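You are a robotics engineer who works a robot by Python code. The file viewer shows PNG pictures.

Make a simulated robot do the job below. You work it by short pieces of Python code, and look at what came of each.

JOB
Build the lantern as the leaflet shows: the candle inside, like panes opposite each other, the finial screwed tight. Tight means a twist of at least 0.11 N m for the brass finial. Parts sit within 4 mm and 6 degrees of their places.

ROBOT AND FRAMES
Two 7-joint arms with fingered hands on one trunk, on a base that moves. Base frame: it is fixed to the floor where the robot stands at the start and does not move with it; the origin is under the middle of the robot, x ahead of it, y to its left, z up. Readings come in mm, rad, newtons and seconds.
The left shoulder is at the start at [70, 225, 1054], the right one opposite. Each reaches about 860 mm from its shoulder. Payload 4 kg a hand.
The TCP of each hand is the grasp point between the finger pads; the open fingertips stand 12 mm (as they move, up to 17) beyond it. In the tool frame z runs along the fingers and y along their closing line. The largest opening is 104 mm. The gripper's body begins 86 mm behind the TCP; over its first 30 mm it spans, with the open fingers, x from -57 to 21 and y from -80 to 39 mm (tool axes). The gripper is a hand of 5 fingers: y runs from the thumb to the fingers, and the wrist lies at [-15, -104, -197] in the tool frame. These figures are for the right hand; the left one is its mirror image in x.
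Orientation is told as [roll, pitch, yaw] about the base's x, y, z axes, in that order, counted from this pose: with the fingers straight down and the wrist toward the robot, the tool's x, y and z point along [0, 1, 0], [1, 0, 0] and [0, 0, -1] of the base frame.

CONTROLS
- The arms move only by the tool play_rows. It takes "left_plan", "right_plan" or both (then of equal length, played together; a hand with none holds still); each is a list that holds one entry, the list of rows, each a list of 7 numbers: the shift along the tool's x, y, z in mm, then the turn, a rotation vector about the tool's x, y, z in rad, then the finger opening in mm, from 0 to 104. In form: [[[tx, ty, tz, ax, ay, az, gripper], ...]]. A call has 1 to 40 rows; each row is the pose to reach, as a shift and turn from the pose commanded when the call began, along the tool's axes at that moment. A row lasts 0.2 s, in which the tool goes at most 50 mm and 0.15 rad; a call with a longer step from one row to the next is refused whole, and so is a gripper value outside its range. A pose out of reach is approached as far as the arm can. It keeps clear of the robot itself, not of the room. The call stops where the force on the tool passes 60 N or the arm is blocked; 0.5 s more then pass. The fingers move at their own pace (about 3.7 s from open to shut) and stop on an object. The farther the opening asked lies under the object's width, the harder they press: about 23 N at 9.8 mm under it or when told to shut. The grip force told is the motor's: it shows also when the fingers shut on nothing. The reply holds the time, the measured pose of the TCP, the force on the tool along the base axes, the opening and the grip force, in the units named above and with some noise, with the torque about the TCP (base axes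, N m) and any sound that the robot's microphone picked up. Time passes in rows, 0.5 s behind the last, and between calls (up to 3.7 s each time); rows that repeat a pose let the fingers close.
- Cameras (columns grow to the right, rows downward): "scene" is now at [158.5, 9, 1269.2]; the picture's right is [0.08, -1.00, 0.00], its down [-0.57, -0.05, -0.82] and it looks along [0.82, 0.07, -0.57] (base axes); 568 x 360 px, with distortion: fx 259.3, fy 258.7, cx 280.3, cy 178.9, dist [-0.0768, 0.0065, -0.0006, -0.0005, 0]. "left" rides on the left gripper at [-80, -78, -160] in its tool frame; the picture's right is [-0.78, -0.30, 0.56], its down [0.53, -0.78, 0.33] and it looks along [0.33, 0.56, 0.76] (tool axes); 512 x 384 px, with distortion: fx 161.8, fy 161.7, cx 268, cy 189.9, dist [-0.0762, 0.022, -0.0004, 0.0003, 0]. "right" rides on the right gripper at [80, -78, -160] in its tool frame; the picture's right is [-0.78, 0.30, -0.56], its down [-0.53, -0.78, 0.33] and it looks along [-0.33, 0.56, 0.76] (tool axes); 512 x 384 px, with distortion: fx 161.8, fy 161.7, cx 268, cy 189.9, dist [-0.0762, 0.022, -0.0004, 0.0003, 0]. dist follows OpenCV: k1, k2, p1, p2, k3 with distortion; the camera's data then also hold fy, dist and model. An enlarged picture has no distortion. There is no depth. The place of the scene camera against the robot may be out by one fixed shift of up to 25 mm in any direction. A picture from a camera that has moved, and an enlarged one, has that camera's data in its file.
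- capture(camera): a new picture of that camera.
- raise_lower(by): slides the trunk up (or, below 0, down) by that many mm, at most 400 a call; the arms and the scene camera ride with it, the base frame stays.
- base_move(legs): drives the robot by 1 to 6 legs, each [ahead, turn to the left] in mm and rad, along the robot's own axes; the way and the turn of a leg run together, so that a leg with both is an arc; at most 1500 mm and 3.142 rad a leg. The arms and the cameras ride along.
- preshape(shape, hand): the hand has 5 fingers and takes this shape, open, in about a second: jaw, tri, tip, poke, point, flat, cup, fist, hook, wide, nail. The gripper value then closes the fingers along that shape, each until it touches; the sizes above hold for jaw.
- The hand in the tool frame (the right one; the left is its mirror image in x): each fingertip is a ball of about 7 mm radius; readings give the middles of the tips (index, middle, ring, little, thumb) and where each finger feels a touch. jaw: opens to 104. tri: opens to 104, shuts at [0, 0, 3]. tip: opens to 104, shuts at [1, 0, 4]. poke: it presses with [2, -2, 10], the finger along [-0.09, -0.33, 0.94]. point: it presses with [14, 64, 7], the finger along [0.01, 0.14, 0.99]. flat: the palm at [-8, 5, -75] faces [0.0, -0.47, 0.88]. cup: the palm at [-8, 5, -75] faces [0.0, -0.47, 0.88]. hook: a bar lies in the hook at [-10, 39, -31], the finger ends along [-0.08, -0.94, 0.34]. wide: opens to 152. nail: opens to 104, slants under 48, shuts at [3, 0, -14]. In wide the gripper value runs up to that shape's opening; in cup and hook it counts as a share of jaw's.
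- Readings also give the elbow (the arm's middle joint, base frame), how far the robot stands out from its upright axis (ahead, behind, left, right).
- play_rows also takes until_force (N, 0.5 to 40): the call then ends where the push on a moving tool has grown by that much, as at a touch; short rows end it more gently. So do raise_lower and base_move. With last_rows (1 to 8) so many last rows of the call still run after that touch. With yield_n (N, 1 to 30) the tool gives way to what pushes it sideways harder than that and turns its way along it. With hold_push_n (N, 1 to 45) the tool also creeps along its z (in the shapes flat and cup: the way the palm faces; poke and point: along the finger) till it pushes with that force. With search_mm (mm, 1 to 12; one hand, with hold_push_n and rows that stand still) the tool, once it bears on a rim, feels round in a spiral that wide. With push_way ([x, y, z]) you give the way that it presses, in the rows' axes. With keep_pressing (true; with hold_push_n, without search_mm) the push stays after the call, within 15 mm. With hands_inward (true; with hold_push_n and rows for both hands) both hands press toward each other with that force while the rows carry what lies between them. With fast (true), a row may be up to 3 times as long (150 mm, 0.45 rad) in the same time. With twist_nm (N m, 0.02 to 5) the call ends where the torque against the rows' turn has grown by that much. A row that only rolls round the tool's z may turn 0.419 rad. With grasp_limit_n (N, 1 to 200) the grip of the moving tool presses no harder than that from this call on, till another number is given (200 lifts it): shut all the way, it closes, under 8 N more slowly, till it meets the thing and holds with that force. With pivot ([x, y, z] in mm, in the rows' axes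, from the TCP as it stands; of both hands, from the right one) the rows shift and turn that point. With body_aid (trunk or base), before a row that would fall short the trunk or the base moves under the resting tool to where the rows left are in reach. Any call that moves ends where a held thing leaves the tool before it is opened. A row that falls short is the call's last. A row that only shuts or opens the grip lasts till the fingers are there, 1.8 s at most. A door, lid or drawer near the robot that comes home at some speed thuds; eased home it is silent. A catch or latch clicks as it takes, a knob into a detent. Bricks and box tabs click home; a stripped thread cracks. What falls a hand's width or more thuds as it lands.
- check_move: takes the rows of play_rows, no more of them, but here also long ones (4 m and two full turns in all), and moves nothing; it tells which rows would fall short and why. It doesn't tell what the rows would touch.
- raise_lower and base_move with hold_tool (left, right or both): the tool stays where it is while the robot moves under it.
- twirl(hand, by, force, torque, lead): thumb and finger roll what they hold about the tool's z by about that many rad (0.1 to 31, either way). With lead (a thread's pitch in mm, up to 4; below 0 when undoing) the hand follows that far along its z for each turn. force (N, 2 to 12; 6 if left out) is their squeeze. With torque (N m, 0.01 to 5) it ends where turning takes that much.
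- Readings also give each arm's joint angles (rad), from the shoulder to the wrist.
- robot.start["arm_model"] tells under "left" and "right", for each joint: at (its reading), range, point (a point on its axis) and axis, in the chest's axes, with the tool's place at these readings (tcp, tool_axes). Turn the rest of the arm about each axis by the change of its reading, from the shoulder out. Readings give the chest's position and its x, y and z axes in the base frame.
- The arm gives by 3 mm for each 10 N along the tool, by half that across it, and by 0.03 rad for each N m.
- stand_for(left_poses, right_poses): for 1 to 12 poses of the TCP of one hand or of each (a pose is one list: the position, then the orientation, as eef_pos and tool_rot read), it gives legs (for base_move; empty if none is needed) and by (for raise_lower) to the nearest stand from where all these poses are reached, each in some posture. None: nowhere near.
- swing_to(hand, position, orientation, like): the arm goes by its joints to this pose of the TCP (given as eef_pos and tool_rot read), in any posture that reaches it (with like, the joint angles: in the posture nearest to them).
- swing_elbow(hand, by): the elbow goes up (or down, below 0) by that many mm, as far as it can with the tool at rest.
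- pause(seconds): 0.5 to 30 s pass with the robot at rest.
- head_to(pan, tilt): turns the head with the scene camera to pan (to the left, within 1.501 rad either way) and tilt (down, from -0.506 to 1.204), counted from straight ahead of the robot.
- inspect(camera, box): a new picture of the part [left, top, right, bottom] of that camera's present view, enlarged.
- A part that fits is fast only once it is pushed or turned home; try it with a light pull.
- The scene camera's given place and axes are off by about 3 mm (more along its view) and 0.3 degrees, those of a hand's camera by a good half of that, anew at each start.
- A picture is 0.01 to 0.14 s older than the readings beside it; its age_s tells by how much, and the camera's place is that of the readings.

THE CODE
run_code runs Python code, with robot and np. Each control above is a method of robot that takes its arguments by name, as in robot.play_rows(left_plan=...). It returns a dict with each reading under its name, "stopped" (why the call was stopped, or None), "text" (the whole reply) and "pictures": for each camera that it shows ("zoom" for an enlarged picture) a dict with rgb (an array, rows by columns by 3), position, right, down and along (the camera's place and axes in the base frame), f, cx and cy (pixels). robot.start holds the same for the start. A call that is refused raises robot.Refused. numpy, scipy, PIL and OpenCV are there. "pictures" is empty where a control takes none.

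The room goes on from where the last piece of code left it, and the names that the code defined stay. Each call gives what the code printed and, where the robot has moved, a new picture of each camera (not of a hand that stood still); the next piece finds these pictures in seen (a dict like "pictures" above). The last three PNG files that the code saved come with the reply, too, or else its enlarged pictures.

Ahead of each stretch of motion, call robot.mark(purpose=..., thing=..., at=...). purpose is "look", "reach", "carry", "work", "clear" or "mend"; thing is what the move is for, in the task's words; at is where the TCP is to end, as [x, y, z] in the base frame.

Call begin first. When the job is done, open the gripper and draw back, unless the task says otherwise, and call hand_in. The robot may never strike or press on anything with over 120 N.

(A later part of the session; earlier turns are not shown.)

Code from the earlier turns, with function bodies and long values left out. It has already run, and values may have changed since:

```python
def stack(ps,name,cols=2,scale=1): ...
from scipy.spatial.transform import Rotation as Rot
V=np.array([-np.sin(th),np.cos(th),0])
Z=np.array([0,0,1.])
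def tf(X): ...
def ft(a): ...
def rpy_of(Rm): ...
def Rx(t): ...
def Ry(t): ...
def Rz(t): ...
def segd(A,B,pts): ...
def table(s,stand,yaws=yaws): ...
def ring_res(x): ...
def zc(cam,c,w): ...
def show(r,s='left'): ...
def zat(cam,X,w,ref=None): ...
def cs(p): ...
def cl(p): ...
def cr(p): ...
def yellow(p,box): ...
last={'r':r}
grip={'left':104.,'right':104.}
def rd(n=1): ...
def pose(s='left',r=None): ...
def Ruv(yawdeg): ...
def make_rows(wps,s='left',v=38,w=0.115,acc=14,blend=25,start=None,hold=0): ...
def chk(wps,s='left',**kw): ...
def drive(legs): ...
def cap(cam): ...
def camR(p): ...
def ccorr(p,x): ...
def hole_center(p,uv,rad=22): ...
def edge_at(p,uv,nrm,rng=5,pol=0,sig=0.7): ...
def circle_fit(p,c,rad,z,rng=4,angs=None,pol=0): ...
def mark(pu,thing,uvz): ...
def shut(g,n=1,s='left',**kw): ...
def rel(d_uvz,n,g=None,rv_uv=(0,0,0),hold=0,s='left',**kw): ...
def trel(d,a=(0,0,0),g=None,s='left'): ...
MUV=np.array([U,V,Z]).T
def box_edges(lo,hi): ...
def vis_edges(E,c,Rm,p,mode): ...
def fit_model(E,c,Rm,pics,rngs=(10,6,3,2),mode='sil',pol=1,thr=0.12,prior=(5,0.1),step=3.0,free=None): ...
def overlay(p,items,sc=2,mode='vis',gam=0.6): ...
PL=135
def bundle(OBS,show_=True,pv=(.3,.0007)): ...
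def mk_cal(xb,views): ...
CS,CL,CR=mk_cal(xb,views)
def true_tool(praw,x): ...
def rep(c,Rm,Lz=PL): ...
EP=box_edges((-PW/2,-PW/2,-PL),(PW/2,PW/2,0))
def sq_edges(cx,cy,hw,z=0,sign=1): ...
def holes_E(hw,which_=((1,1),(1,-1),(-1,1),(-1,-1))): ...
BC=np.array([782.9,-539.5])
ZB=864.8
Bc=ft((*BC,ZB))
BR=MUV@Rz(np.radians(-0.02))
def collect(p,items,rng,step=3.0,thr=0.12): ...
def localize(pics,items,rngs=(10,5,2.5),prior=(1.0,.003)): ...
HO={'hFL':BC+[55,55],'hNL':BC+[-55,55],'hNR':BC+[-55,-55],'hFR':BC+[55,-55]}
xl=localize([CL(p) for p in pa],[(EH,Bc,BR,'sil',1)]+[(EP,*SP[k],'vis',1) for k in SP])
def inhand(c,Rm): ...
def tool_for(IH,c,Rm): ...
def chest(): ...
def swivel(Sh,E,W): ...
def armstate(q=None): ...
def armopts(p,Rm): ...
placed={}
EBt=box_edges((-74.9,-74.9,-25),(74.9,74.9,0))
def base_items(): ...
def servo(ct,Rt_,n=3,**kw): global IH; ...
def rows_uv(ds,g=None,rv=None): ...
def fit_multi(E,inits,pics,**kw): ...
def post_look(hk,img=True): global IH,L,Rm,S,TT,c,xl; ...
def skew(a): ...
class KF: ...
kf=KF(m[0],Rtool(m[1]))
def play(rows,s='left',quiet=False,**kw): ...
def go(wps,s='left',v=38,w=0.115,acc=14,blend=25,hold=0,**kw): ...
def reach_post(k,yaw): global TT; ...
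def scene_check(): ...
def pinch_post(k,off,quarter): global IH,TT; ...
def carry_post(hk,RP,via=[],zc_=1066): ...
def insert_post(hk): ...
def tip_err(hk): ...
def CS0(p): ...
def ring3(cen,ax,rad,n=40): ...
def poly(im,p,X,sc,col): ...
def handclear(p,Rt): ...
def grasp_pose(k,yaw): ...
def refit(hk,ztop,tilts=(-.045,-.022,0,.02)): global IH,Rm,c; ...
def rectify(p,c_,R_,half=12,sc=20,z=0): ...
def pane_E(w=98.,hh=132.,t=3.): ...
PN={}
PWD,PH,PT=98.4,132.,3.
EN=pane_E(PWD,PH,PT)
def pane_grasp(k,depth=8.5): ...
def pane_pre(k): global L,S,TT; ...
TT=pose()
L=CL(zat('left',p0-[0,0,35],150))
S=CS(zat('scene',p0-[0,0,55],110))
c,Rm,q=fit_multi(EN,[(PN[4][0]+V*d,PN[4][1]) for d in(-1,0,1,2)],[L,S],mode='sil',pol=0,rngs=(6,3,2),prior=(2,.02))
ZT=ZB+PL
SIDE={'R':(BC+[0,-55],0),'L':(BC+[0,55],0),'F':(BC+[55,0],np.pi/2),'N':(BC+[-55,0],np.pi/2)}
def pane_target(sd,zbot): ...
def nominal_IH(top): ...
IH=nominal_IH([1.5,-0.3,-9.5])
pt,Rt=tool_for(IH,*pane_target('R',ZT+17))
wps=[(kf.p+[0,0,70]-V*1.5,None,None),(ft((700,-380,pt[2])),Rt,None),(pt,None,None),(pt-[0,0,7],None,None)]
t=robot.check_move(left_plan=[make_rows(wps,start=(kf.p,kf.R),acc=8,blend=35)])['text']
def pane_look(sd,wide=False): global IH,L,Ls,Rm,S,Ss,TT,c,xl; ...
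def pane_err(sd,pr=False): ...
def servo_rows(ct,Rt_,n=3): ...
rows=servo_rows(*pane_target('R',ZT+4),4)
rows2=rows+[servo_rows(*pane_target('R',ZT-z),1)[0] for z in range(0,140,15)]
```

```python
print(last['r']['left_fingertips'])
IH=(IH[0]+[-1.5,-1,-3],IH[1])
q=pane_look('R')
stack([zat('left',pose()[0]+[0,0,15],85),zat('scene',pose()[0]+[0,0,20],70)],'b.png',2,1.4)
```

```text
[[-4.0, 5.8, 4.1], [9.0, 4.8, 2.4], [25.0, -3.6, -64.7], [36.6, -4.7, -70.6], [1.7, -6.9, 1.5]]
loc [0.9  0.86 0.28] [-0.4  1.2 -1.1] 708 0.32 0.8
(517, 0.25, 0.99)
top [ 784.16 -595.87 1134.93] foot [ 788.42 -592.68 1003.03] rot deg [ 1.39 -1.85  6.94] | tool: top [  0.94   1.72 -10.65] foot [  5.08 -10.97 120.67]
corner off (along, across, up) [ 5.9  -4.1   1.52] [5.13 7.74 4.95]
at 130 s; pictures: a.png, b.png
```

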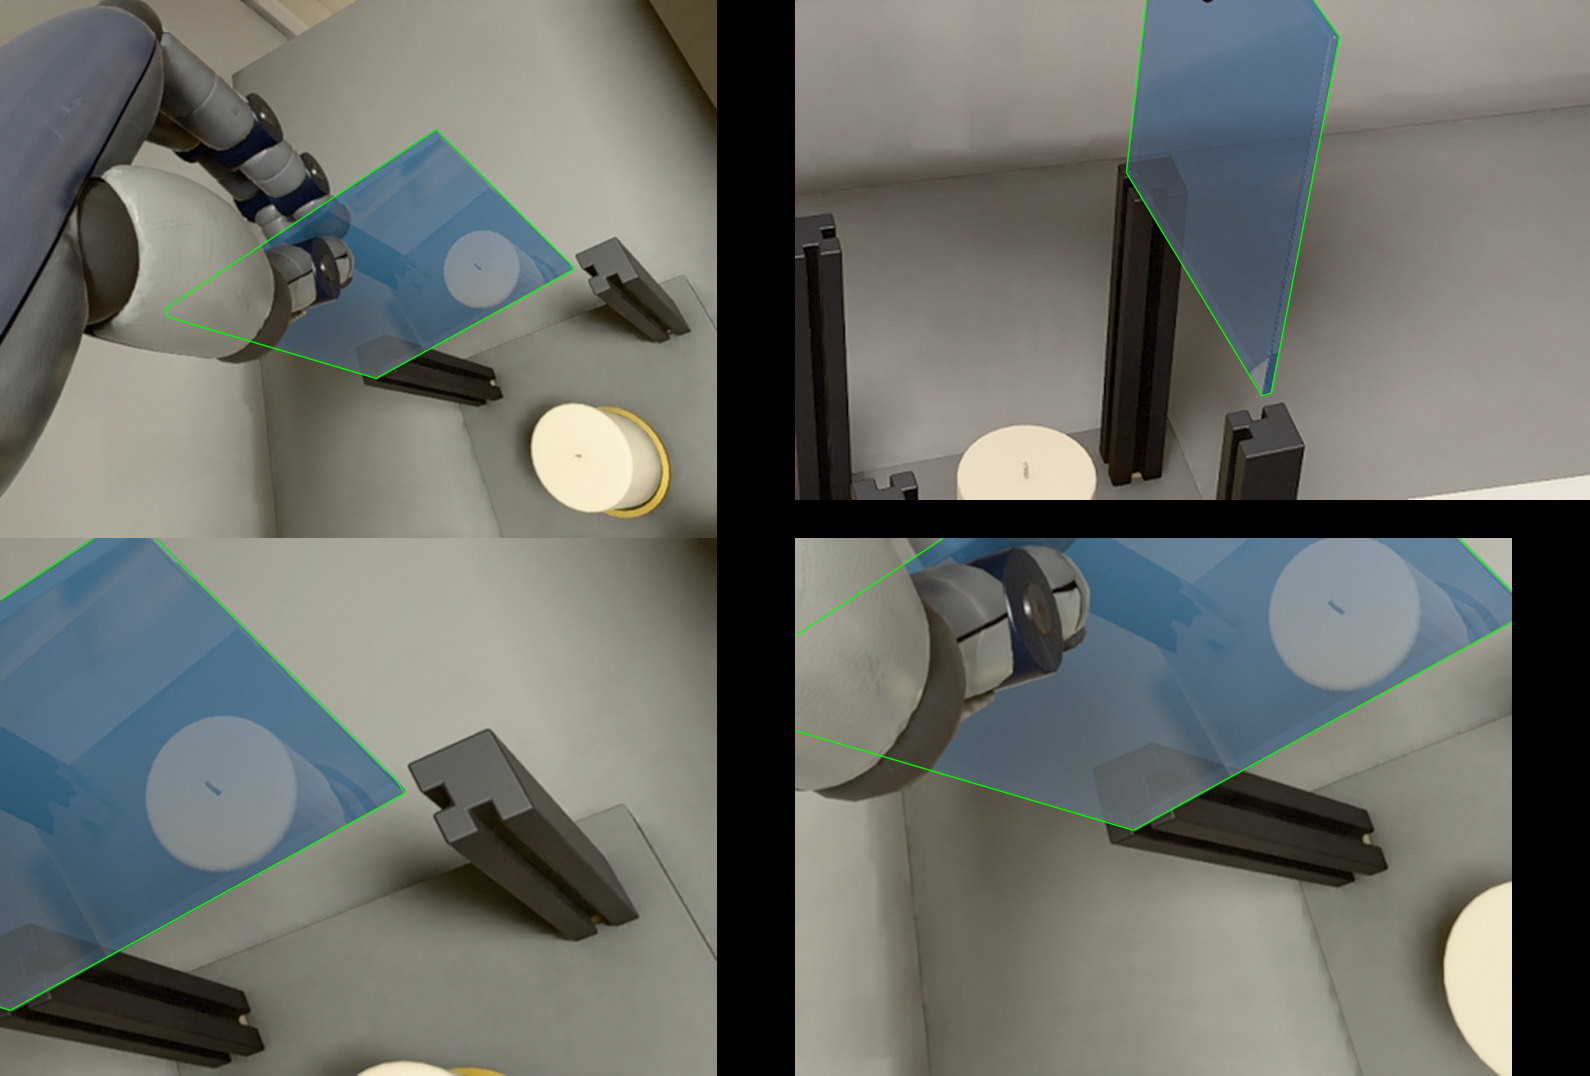

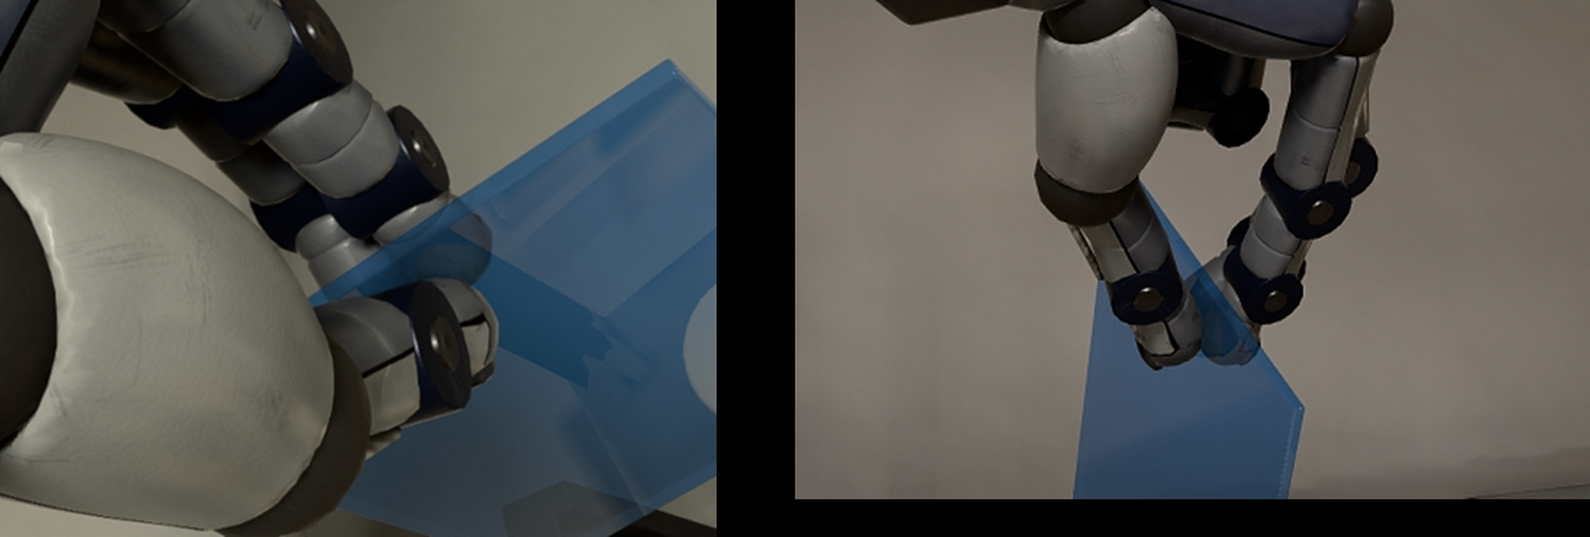

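```python
def lifted(rows,dz):
    up=TT[1].T@Z;n=len(rows);out=[]
    for i,a in enumerate(rows):
        b=list(a);k=dz*np.sin(np.pi*(i+1)/n);b[:3]=[float(x) for x in np.array(a[:3])+up*k];out.append(b)
    return out
def ihrep(): print('in hand: top',IH[0].round(2),'rot',np.degrees(Rot.from_matrix(IH[1]@(Ruv(-90).T@MUV).T).as_rotvec()).round(2),last['r']['left_fingertips'][:2],last['r']['left_fingertips'][4])
ihrep()
rows=servo_rows(*pane_target('R',ZT+5.5),5)
t=robot.check_move(left_plan=[rows])['text'];print(t[:200])
if t.startswith('every row'):
    r=play(rows);armstate();q=pane_look('R');ihrep()
```

```text
in hand: top [  0.94   1.72 -10.65] rot [ 5.47  1.94 -2.85] [[-4.0, 5.8, 4.1], [9.0, 4.8, 2.4]] [1.7, -6.9, 1.5]
every row is in reach
left fingertips at the last pose, as now bent (base frame): [[981.0, -53.0, 1124.0], [991.0, -45.0, 1124.0], [999.0, -23.0, 1191.0], [1008.0, -15.0, 1195.0], [978.0, -39.0, 1125.
t 131.4 pos [980.2, -44.6, 1128.1] uv [ 781.5 -593.3 1128.1] rot [-0.025, -0.092, -1.017] F [-0.5, 0.8, -0.9] T [0.0, 0.03, -0.01] gap 0.2 grip 17.9 stop None
    ['left_touch: [[-8.9, 1.2, 4.2], [8.9, 0.4, 3.8], -, -, [0.0, -2.0, 3.1]]', "left joints allow a turn about the tool's z of: [0.0, -0.349]"]
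q [-1.166  2.447  0.677  1.276  2.836 -0.592 -1.068] swivel 129 elbow [ 655. -235. 1443.] leaf 282 shelf 75 chest [ 297.4 -198.  1354.2]
loc [1.74 0.16 1.14] [-0.1 -1.1 -1.3] 673 0.45 0.74
(522, 0.24, 0.97)
top [ 781.24 -593.13 1137.68] foot [ 778.91 -591.36 1005.71] rot deg [ 0.77  1.01 -4.07] | tool: top [  0.23   0.7  -11.34] foot [  1.08 -13.2  119.92]
corner off (along, across, up) [-3.86  6.61  6.82] [-4.12 -0.32  5.  ]
in hand: top [  0.23   0.7  -11.34] rot [6.05 0.31 1.16] [[-8.2, 5.2, 4.7], [8.3, 6.4, 4.1]] [0.1, -7.0, 3.2]
at 131 s; pictures: scene, left, a.png
```

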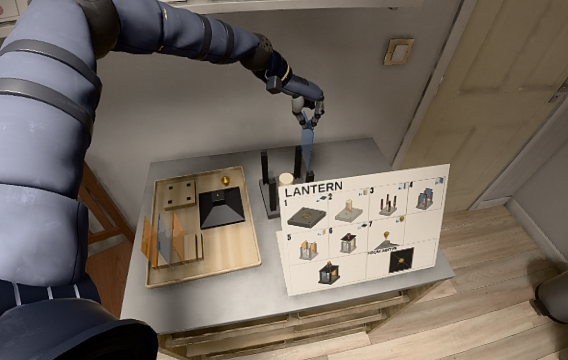

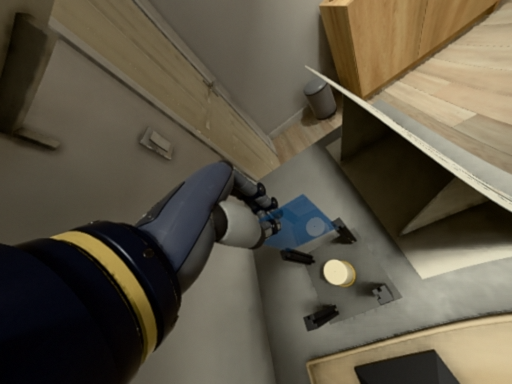

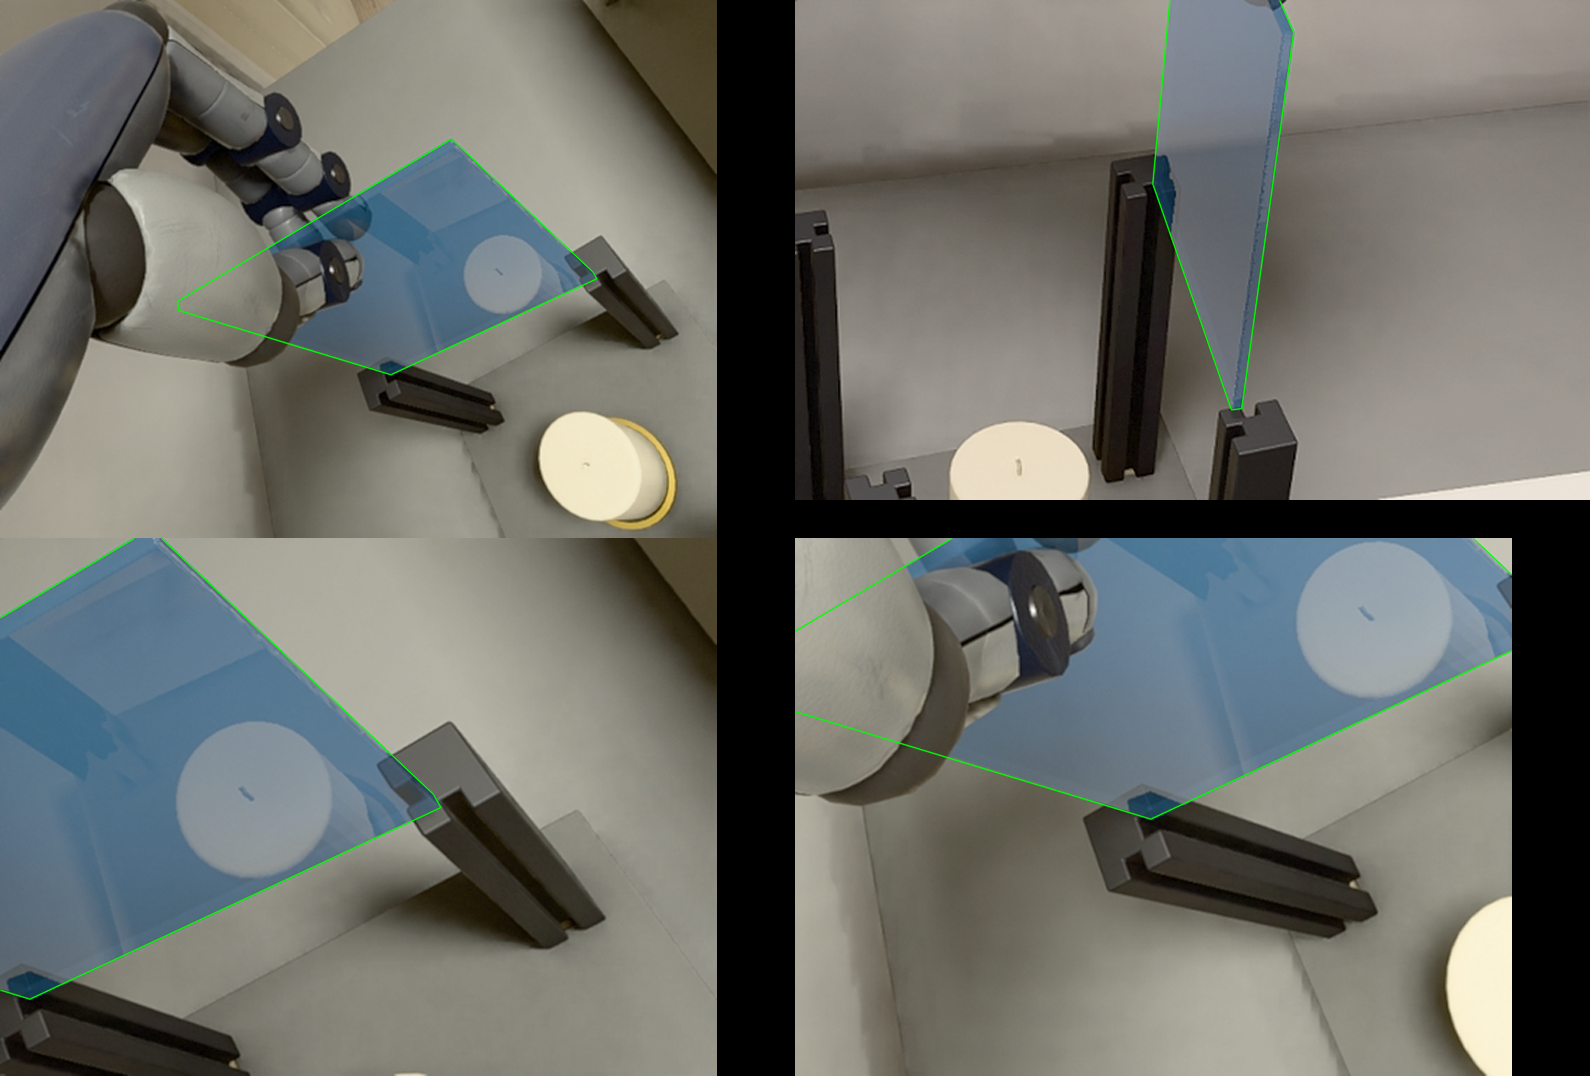

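```python
import io,contextlib
def quiet(f,*a,**k):
    with contextlib.redirect_stdout(io.StringIO()): return f(*a,**k)
def pane_look(sd,wide=False,img=True):
    global TT,xl,L,S,c,Rm,IH,Ls,Ss
    p0,Rs=pose();ref=cap('left');refs=cap('scene')
    c0,R0_=p0+Rs@IH[0],Rs@IH[1]
    pa=[zat('left',ft((*HO[k],ZT-25)),90,ref) for k in HO]+[zat('left',c0-[0,0,30],170,ref)]
    xl=localize([CL(p) for p in pa],[(EBt,Bc,BR,'vis',0)]+[(EP,*placed[k],'vis',1) for k in placed]);TT=true_tool(pa[0],xl)
    cor=[c0-R0_[:,2]*min(PH-10,c0[2]-ZT-5)+s_*R0_[:,0]*PWD/2*.8 for s_ in(-1,1)]
    Ls=[ccorr(CL(p),xl) for p in [pa[-1]]+[zat('left',X,85,ref) for X in cor]]
    Ss=[CS(zat('scene',c0-[0,0,75],125,refs)),CS(zat('scene',(cor[0]+cor[1])/2,80,refs))]
    c0,R0_=TT[0]+TT[1]@IH[0],TT[1]@IH[1]
    if wide: inits=[(c0,R0_@Rx(a)@Rz(b)@Ry(e)) for e in(-.02,.02) for a in(-.03,0,.03) for b in(-.09,-.045,0,.045,.09)]
    else: inits=[(c0+R0_[:,1]*dy,R0_@Rz(b)) for dy in(-1.5,0,1.5) for b in(-.03,0,.03)]
    c,Rm,q=fit_multi(EN,inits,[Ls[0],Ss[0]],mode='sil',pol=0,rngs=(9,5,2.5),prior=(1,.04),step=6)
    c,Rm,q=fit_multi(EN,[(c+Rm[:,2]*dz,Rm) for dz in(-2.5,0,2.5)],Ls+Ss,mode='sil',pol=0,rngs=(5,3,1.5),prior=(2,.03));print(q);rep(c,Rm,PH)
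    IH=inhand(c,Rm);pane_err(sd,True)
    stack([overlay(p,[(EN,c,Rm)],1.3 if img else .7,gam=.7,mode='sil') for p in(Ls[0],Ss[1])],'a.png');return q
for i in range(3):
    r=quiet(shut,0,2,grasp_limit_n=200);q=quiet(pane_look,'R',True);print(r['clock'],r['left_grip_force'],q);ihrep();pane_err('R',True)
```

```text
132.2 23.0 (519, 0.3, 0.95)
in hand: top [ -0.59   0.71 -12.52] rot [ 7.1  -1.14  6.8 ] [[-11.9, 4.0, 4.2], [6.8, 5.9, 4.1]] [-0.9, -7.4, 3.1]
corner off (along, across, up) [-6.5  14.39  9.38] [-7.99 -2.1   5.09]
132.6 23.2 (529, 0.26, 0.96)
in hand: top [ -0.41   1.21 -10.88] rot [ 7.44 -2.01 10.31] [[-11.1, 3.2, 4.1], [6.4, 7.8, 4.4]] [-0.9, -7.4, 3.1]
corner off (along, across, up) [-7.16 17.72  8.65] [-9.91 -4.65  3.05]
133.3 23.4 (522, 0.25, 0.97)
in hand: top [ -0.36   1.14 -11.08] rot [ 7.52 -2.29 10.32] [[-10.7, 3.6, 4.0], [6.4, 7.8, 4.4]] [-0.9, -7.4, 3.1]
corner off (along, across, up) [-7.2  17.7   8.74] [-9.93 -4.62  3.15]
at 133 s; pictures: scene, a.png
```

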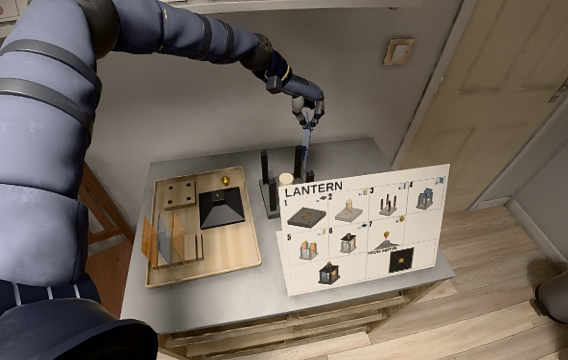

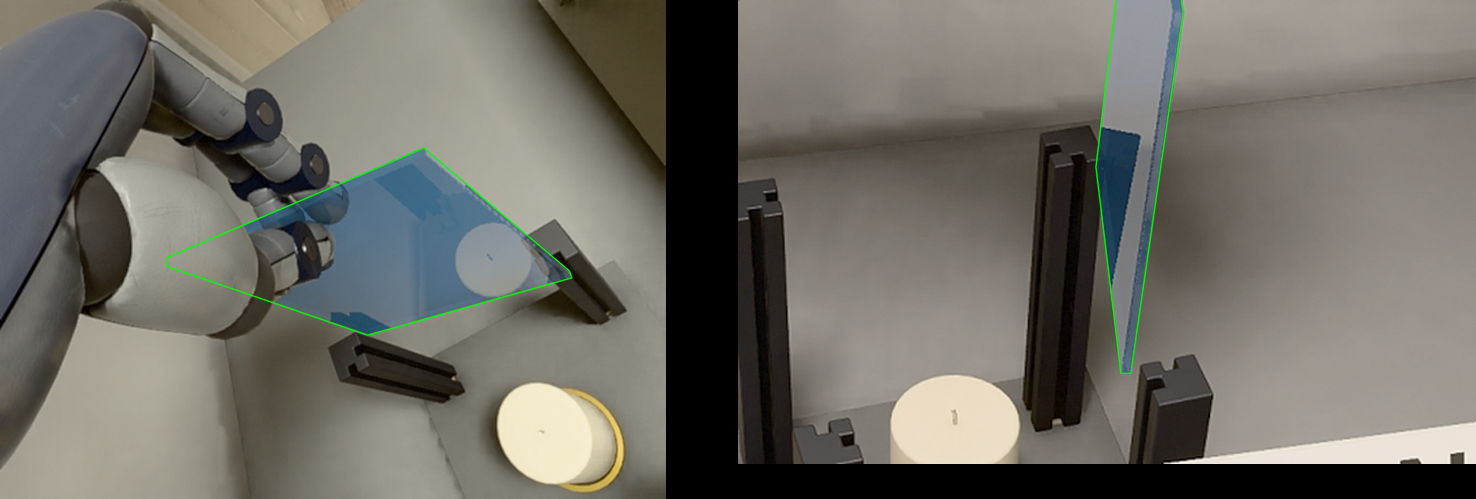

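```python
for i in range(2):
    r=robot.pause(seconds=1.0);last['r']=r;q=quiet(pane_look,'R',True,False);print(r['clock'],r['left_grip_force'],q);ihrep();pane_err('R',True)
```

```text
134.3 22.8 (521, 0.24, 0.96)
in hand: top [ -0.65   1.18 -10.97] rot [ 7.37 -1.98  9.96] [[-10.7, 3.6, 4.0], [6.4, 7.8, 4.4]] [-0.9, -7.4, 3.1]
corner off (along, across, up) [-7.14 17.15  8.6 ] [-9.73 -4.65  3.23]
135.3 22.9 (520, 0.24, 0.97)
in hand: top [ -0.44   1.28 -11.07] rot [ 7.11 -0.62  6.39] [[-8.8, 4.1, 3.9], [6.1, 6.4, 3.8]] [-0.9, -6.3, 3.7]
corner off (along, across, up) [-5.14 13.06  7.45] [-6.46 -2.69  4.23]
at 135 s; pictures: scene, a.png
```

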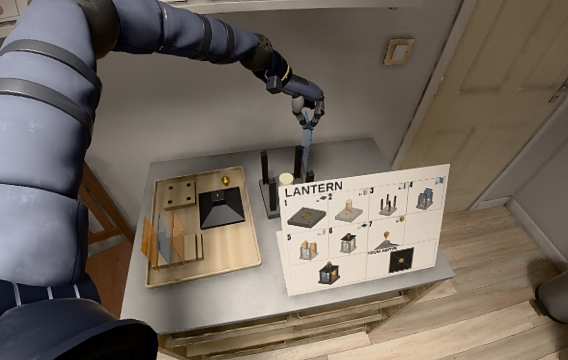

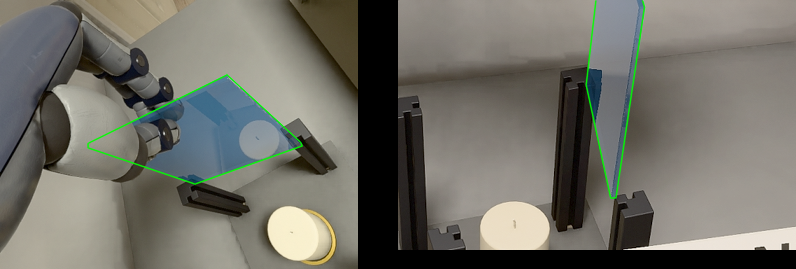

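```python
r=quiet(shut,0,2,grasp_limit_n=7)
q=quiet(pane_look,'R',True,False);print(r['clock'],r['left_grip_force'],q);ihrep();pane_err('R',True)
for i in range(4):
    r=robot.pause(seconds=1.0);last['r']=r;q=quiet(pane_look,'R',True,False);print(r['clock'],r['left_grip_force'],q);ihrep();e=pane_err('R',True)
    if IH[0][2]>-7.5: print('slipping');break
```

```text
136.2 8.7 (515, 0.22, 0.99)
in hand: top [ -0.26   0.21 -11.02] rot [ 5.41 -0.25  1.19] [[-8.8, 5.2, 3.7], [8.1, 6.1, 3.7]] [-1.0, -8.2, 2.6]
corner off (along, across, up) [-5.54  5.74  7.06] [-5.82 -1.13  4.16]
137.2 7.5 (528, 0.26, 0.99)
in hand: top [ -0.18   0.26 -10.75] rot [4.66 1.37 0.09] [[-7.8, 6.2, 5.2], [8.1, 6.1, 3.7]] [-1.0, -8.2, 2.6]
corner off (along, across, up) [-2.13  2.67  5.35] [-2.25 -2.19  5.18]
138.2 7.4 (524, 0.25, 0.98)
in hand: top [ -0.16   0.46 -10.44] rot [4.48 1.33 0.19] [[-7.8, 6.2, 5.2], [8.1, 6.1, 3.7]] [-1.0, -8.2, 2.6]
corner off (along, across, up) [-2.14  2.16  5.13] [-2.26 -2.85  4.9 ]
139.2 6.8 (525, 0.24, 0.98)
in hand: top [  0.09   0.52 -10.65] rot [4.79 1.26 1.12] [[-7.8, 6.2, 5.2], [8.1, 6.1, 3.7]] [0.4, -7.9, 3.3]
corner off (along, across, up) [-1.96  3.55  5.3 ] [-2.19 -3.07  5.04]
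140.2 7.0 (527, 0.25, 0.97)
in hand: top [  0.11   0.54 -10.58] rot [4.79 1.25 1.12] [[-7.8, 6.2, 5.2], [8.1, 6.1, 3.7]] [0.4, -7.9, 3.3]
corner off (along, across, up) [-1.95  3.52  5.25] [-2.18 -3.1   4.97]
at 140 s; pictures: scene, a.png
```

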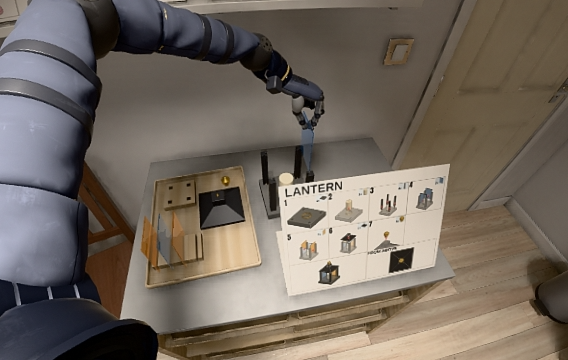

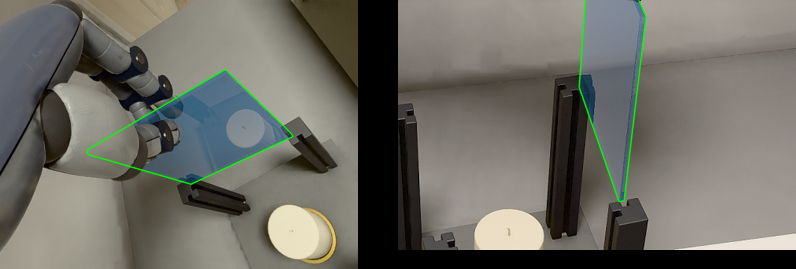

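```python
rows=servo_rows(*pane_target('R',ZT+3),4)
t=robot.check_move(left_plan=[rows])['text'];print(t[:100])
if t.startswith('every row'):
    r=play(rows);armstate();q=pane_look('R');ihrep()
```

```text
every row is in reach
left fingertips at the last pose, as now bent (base frame): [[980.0, -56.0, 11
t 141.2 pos [983.0, -45.4, 1125.2] uv [ 783.4 -595.6 1125.2] rot [-0.023, -0.084, -0.952] F [0.1, -0.2, -1.5] T [0.0, 0.04, 0.02] gap 0.2 grip 7.4 stop None
    ['left_touch: [[-7.8, 0.7, 4.4], [8.8, 1.3, 2.8], -, -, [-0.1, -3.0, 2.7]]', "left joints allow a turn about the tool's z of: [0.0, -0.349]"]
q [-1.161  2.45   0.672  1.297  2.779 -0.538 -0.962] swivel 129 elbow [ 655. -235. 1445.] leaf 278 shelf 79 chest [ 297.1 -196.5 1354.8]
loc [-0.55  0.84  2.57] [0.5 0.6 0.8] 712 0.37 0.77
(524, 0.24, 0.98)
top [ 783.58 -595.15 1135.15] foot [ 782.7  -593.45 1003.17] rot deg [ 0.74  0.38 -3.46] | tool: top [ -1.62  -0.56 -11.92] foot [  0.55 -13.3  119.44]
corner off (along, across, up) [-0.11  3.99  3.73] [-0.29 -1.9   3.  ]
in hand: top [ -1.62  -0.56 -11.92] rot [5.57 0.74 4.16] [[-8.0, 5.5, 3.2], [8.3, 7.0, 4.1]] [0.4, -7.9, 3.3]
at 141 s; pictures: scene, left, a.png
```

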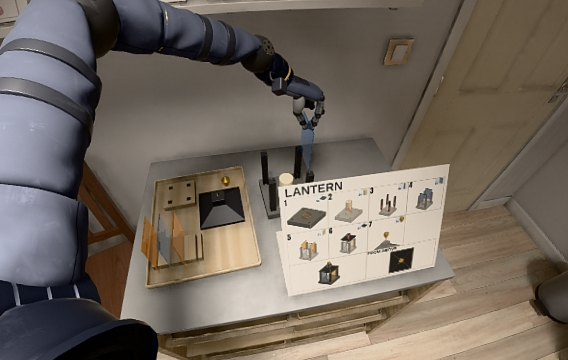

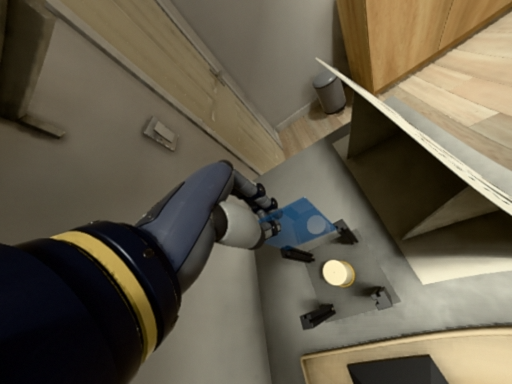

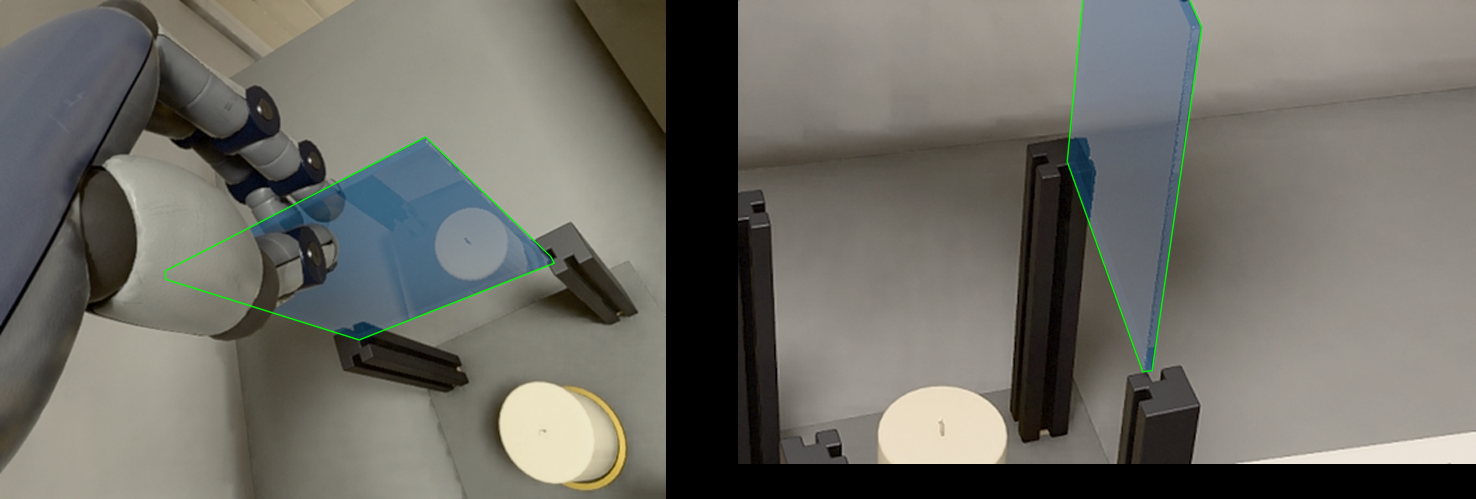

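```python
def attempt_rows(sd,depth=3.5,clear=1.8):
    e=pane_err(sd);ct,Rt_=pane_target(sd,ZT)
    yaw=-np.arctan2(e[1,1]-e[0,1],PWD);foot=c-Rm[:,2]*PH;m=e.mean(0)
    tr=Rt_@np.array([-m[0],-m[1],0]);dR=Rz(yaw)
    d=foot+dR@(TT[0]-foot)+tr-TT[0];a=TT[1].T@np.array([0,0,yaw]);lo=e[:,2].min();hi=e[:,2].max()
    mk=lambda f,dz:[float(x) for x in np.r_[TT[1].T@(d*f+Z*dz),a*f,grip['left']]]
    return [mk(1,max(clear-lo,-1)),mk(1,clear-lo),mk(1,-hi-depth)]
r=play(attempt_rows('R',3));q=pane_look('R');ihrep()
```

```text
t 142.2 pos [983.4, -46.3, 1118.2] uv [ 783.2 -596.5 1118.2] rot [-0.025, -0.084, -0.886] F [1.8, -0.6, -1.2] T [-0.01, -0.02, 0.02] gap 0.2 grip 6.7 stop None
    ['left_touch: [[-8.3, 0.0, 3.5], [9.2, 0.8, 2.9], -, -, [-0.1, -1.5, 2.9]]', "left joints allow a turn about the tool's z of: [0.0, -0.175]"]
loc [-0.2   0.41  0.44] [ 1.6  0.1 -1.4] 702 0.45 0.77
(520, 0.22, 0.99)
top [ 783.7  -596.54 1127.45] foot [ 782.14 -595.03  995.47] rot deg [0.65 0.67 0.08] | tool: top [-0.06  0.59 -9.55] foot [  1.97 -12.33 121.8 ]
corner off (along, across, up) [-0.75 -0.62 -3.75] [-0.76 -0.43 -4.91]
in hand: top [-0.06  0.59 -9.55] rot [5.65 0.66 4.46] [[-8.0, 5.5, 3.2], [8.3, 7.0, 4.1]] [0.4, -7.9, 3.3]
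at 142 s; pictures: scene, left, a.png
```

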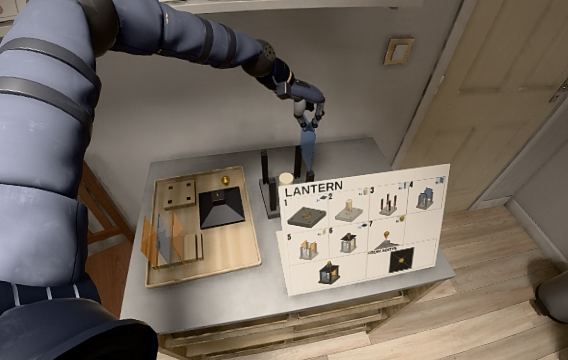

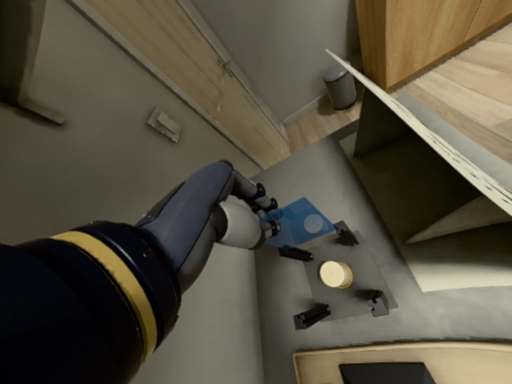

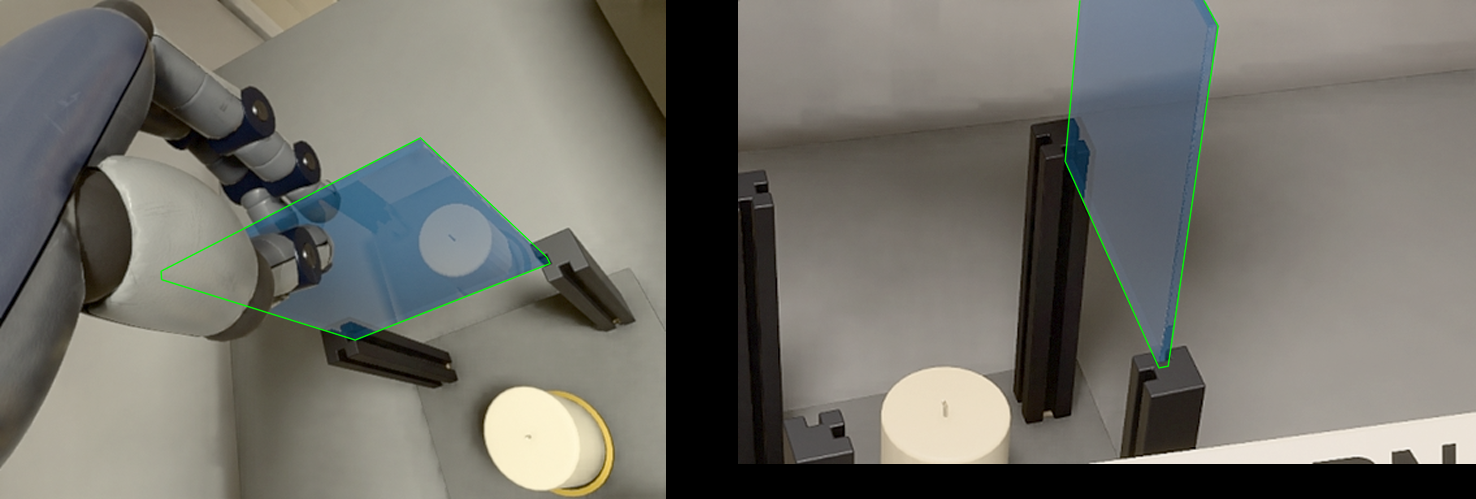

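```python
rows=servo_rows(*pane_target('R',ZT-13),3)
t=robot.check_move(left_plan=[rows])['text'];print(t[:200])
if t.startswith('every row'):
    r=play(rows);q=pane_look('R',img=False);ihrep();e=pane_err('R')
    if e[:,2].max()<-10 and np.abs(e[:,1]).max()<2:
        z0=pose()[0][2];by=-(PL+e[:,2].mean())-0.5
        r=robot.raise_lower(by=float(by),until_force=3);last['r']=r;show(r);print(by,r.get('left_touch'))
        kf.p[2]+=pose()[0][2]-z0;kf.P[:3,:3]+=np.eye(3)*2;kf.upd(*pose())
        armstate();q=pane_look('R');ihrep()
```

```text
every row is in reach
left fingertips at the last pose, as now bent (base frame): [[979.0, -54.0, 1106.0], [994.0, -45.0, 1106.0], [996.0, -21.0, 1174.0], [1005.0, -12.0, 1178.0], [978.0, -39.0, 1106.
t 143.7 pos [982.7, -45.8, 1110.0] uv [ 782.9 -595.7 1110. ] rot [-0.015, -0.095, -0.895] F [0.2, 0.2, -0.6] T [0.01, -0.01, 0.02] gap 0.2 grip 7.3 stop None
    ['left_touch: [[-8.1, 0.0, 4.2], [9.3, 1.5, 3.5], -, -, [-0.7, -2.0, 4.2]]', "left joints allow a turn about the tool's z of: [0.0, -0.175]"]
loc [1.05 0.13 1.29] [ 0.5 -0.  -3.5] 700 0.49 0.72
(521, 0.27, 0.98)
top [ 781.96 -595.47 1119.38] foot [ 782.94 -595.46  987.38] rot deg [ 0.   -0.43 -0.38] | tool: top [ -0.61   0.22 -10.99] foot [  2.65 -12.44 120.36]
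corner off (along, across, up) [  0.04  -0.66 -12.79] [  0.04  -1.27 -12.05]
in hand: top [ -0.61   0.22 -10.99] rot [5.56 1.2  4.61] [[-9.5, 5.5, 5.0], [8.3, 7.0, 4.1]] [0.4, -7.9, 3.3]
t 152.1 pos [982.9, -45.9, 987.1] uv [ 783.  -595.9  987.1] rot [-0.017, -0.095, -0.895] F [0.2, -0.6, -0.4] T [-0.02, 0.02, 0.01] gap 0.2 grip 7.1 stop None
-123.08031159456311 [[-7.7, 0.3, 3.9], [8.6, 1.0, 2.7], None, None, [-1.5, -1.3, 3.7]]
q [-1.154  2.454  0.628  1.346  2.794 -0.436 -0.935] swivel 131 elbow [ 654. -237. 1322.] leaf 182 shelf 185 chest [ 298.3 -198.4 1230.5]
loc [-0.43  1.19  0.52] [ 0.1  1.  -0.2] 565 0.58 0.7
(370, 0.22, 0.95)
top [ 781.77 -595.61  997.37] foot [ 781.33 -594.42  865.38] rot deg [ 0.51  0.19 -0.61] | tool: top [ -2.35   1.12 -10.9 ] foot [ -0.36 -12.56 120.37]
corner off (along, across, up) [  -1.57    0.58 -134.25] [  -1.57   -0.43 -134.59]
in hand: top [ -2.35   1.12 -10.9 ] rot [5.98 0.63 4.65] [[-9.5, 5.5, 5.0], [8.0, 7.3, 4.5]] [-0.5, -6.4, 3.1]
at 152 s; pictures: scene, right, left, a.png
```

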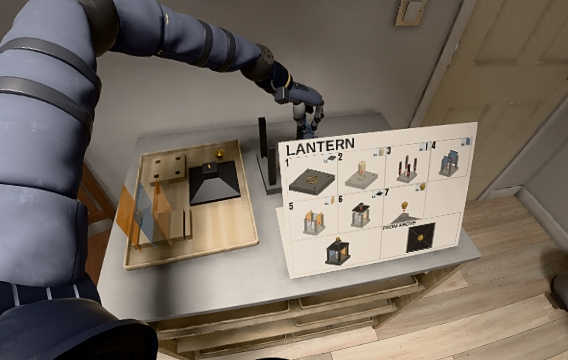

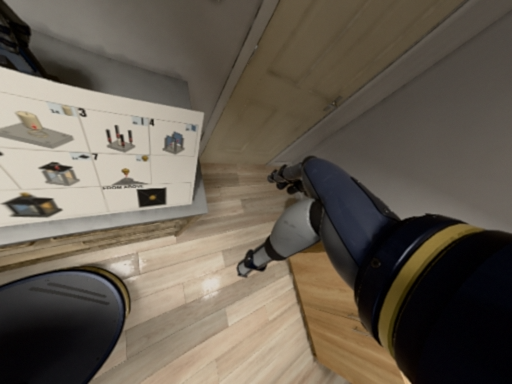

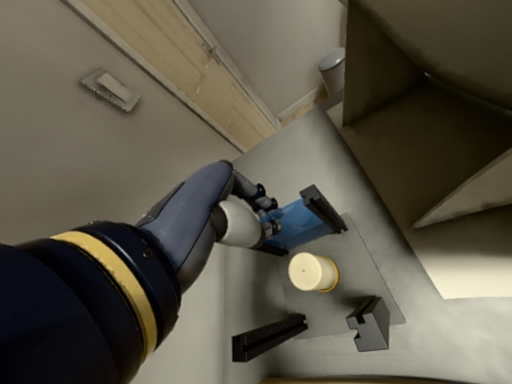

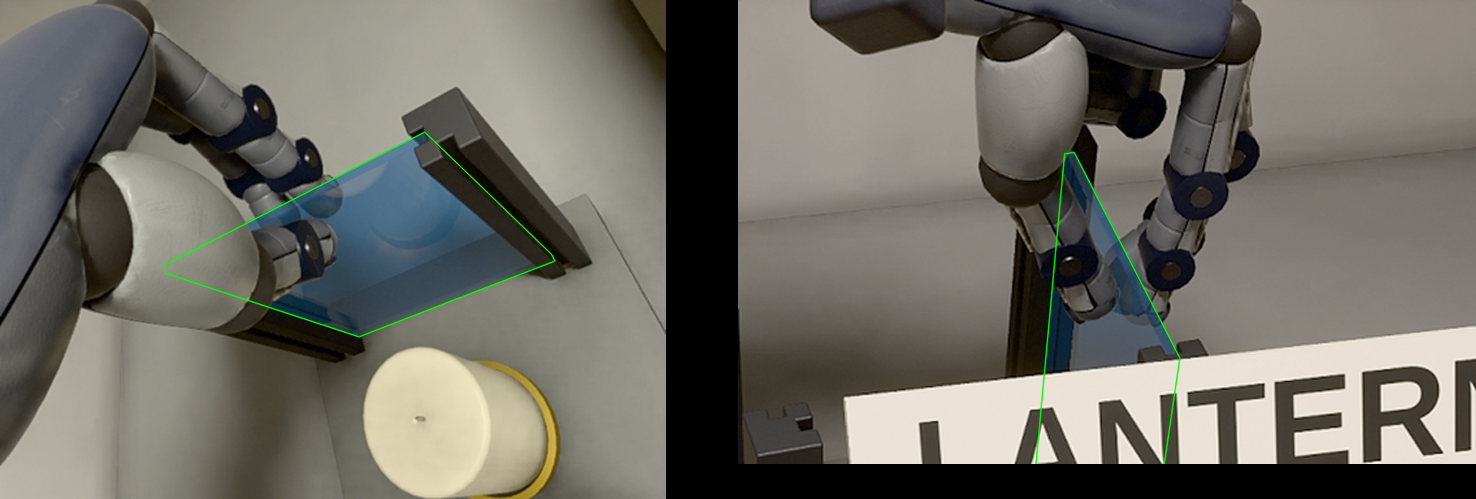

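```python
mark('clear','blue pane',(*SIDE['R'][0],1110))
r=shut(22,1)
if r['left_finger_gap']>17:
    z0=pose()[0][2];r=robot.raise_lower(by=123);last['r']=r;show(r)
    kf.p[2]+=pose()[0][2]-z0;kf.P[:3,:3]+=np.eye(3)*2;kf.upd(*pose());armstate()
    del PN[4]
    pg,Rg=pane_grasp(2)
    mark('reach','blue pane',tf(pg))
    wps=[(ft((720,-480,1095)),None,20),(ft((665,-260,1065)),Rg,14),(pg+[0,0,70],Rg,14),(pg+[0,0,30],None,14)]
    t=robot.check_move(left_plan=[make_rows(wps+[(pg,None,14)],start=(kf.p,kf.R),acc=9,blend=35)])['text'];print(t[:300])
    if t.startswith('every row'):
        r=go(wps,acc=9,blend=35);armstate();print(r['left_fingertips']);pane_pre(2);scene_check()
```

```text
t 153.8 pos [982.4, -46.1, 987.0] uv [ 782.5 -595.8  987. ] rot [-0.017, -0.095, -0.895] F [0.9, -0.7, -0.2] T [-0.01, 0.01, -0.02] gap 20.5 grip 0.0 stop None
    ['left_mean force: [0.02, -0.16, 0.07]', "left joints allow a turn about the tool's z of: [0.0, -0.175]"]
t 155.8 pos [984.4, -47.0, 1108.8] uv [ 783.6 -597.7 1108.8] rot [-0.017, -0.095, -0.895] F [0.3, 0.1, 0.1] T [-0.03, -0.01, -0.03] gap 20.5 grip 0.1 stop None
q [-1.161  2.452  0.634  1.346  2.789 -0.433 -0.934] swivel 131 elbow [ 654. -236. 1444.] leaf 257 shelf 98 chest [ 297.  -198.  1354.1]
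every row is in reach
left fingertips at the last pose, as now bent (base frame): [[644.0, 208.0, 964.0], [658.0, 217.0, 964.0], [659.0, 247.0, 1023.0], [668.0, 254.0, 1030.0], [631.0, 243.0, 966.0]]
t 159.8 pos [641.8, 227.8, 999.1] uv [ 657.6 -176.9  999.1] rot [-0.002, 0.014, -0.978] F [0.0, 0.1, -0.4] T [-0.02, -0.02, -0.01] gap 13.0 grip 0.1 stop None
    ["left joints allow a turn about the tool's z of: [2.618, -1.222]"]
q [ 0.738  1.915 -1.546  1.934  2.58  -0.524 -1.651] swivel 131 elbow [ 507.   61. 1422.] leaf 414 shelf 270 chest [ 296.  -197.6 1353.4]
[[-8.9, 13.7, 4.0], [8.2, 14.1, 4.1], [25.3, -7.4, -55.7], [37.3, -8.2, -62.4], [0.3, -15.1, 2.4]]
loc [-0.66  0.03  1.19] [-6.2  7.   0.1] 250 0.4 0.76
top [ 658.3  -178.65  976.  ] foot [ 658.34 -174.73  844.06] rot deg [ 1.7  -0.02 -0.65] | tool: top [ 0.37  2.86 21.55] foot [  1.11   1.93 153.55]
base shift [ 0.05 -0.16  0.  ] [-0.   -0.    0.01] (275, 0.01, 0.91)
hFR top off [0.49 0.92] (160, 0.03, 0.89)
hFL top off [-0.17  0.27] (165, 0.22, 0.95)
hNL top off [-0.05  0.23] (156, 0.24, 0.97)
hNR top off [-0.06  0.62] (94, 0.52, 0.77)
at 160 s; pictures: scene, right, left, a.png, b.png
```

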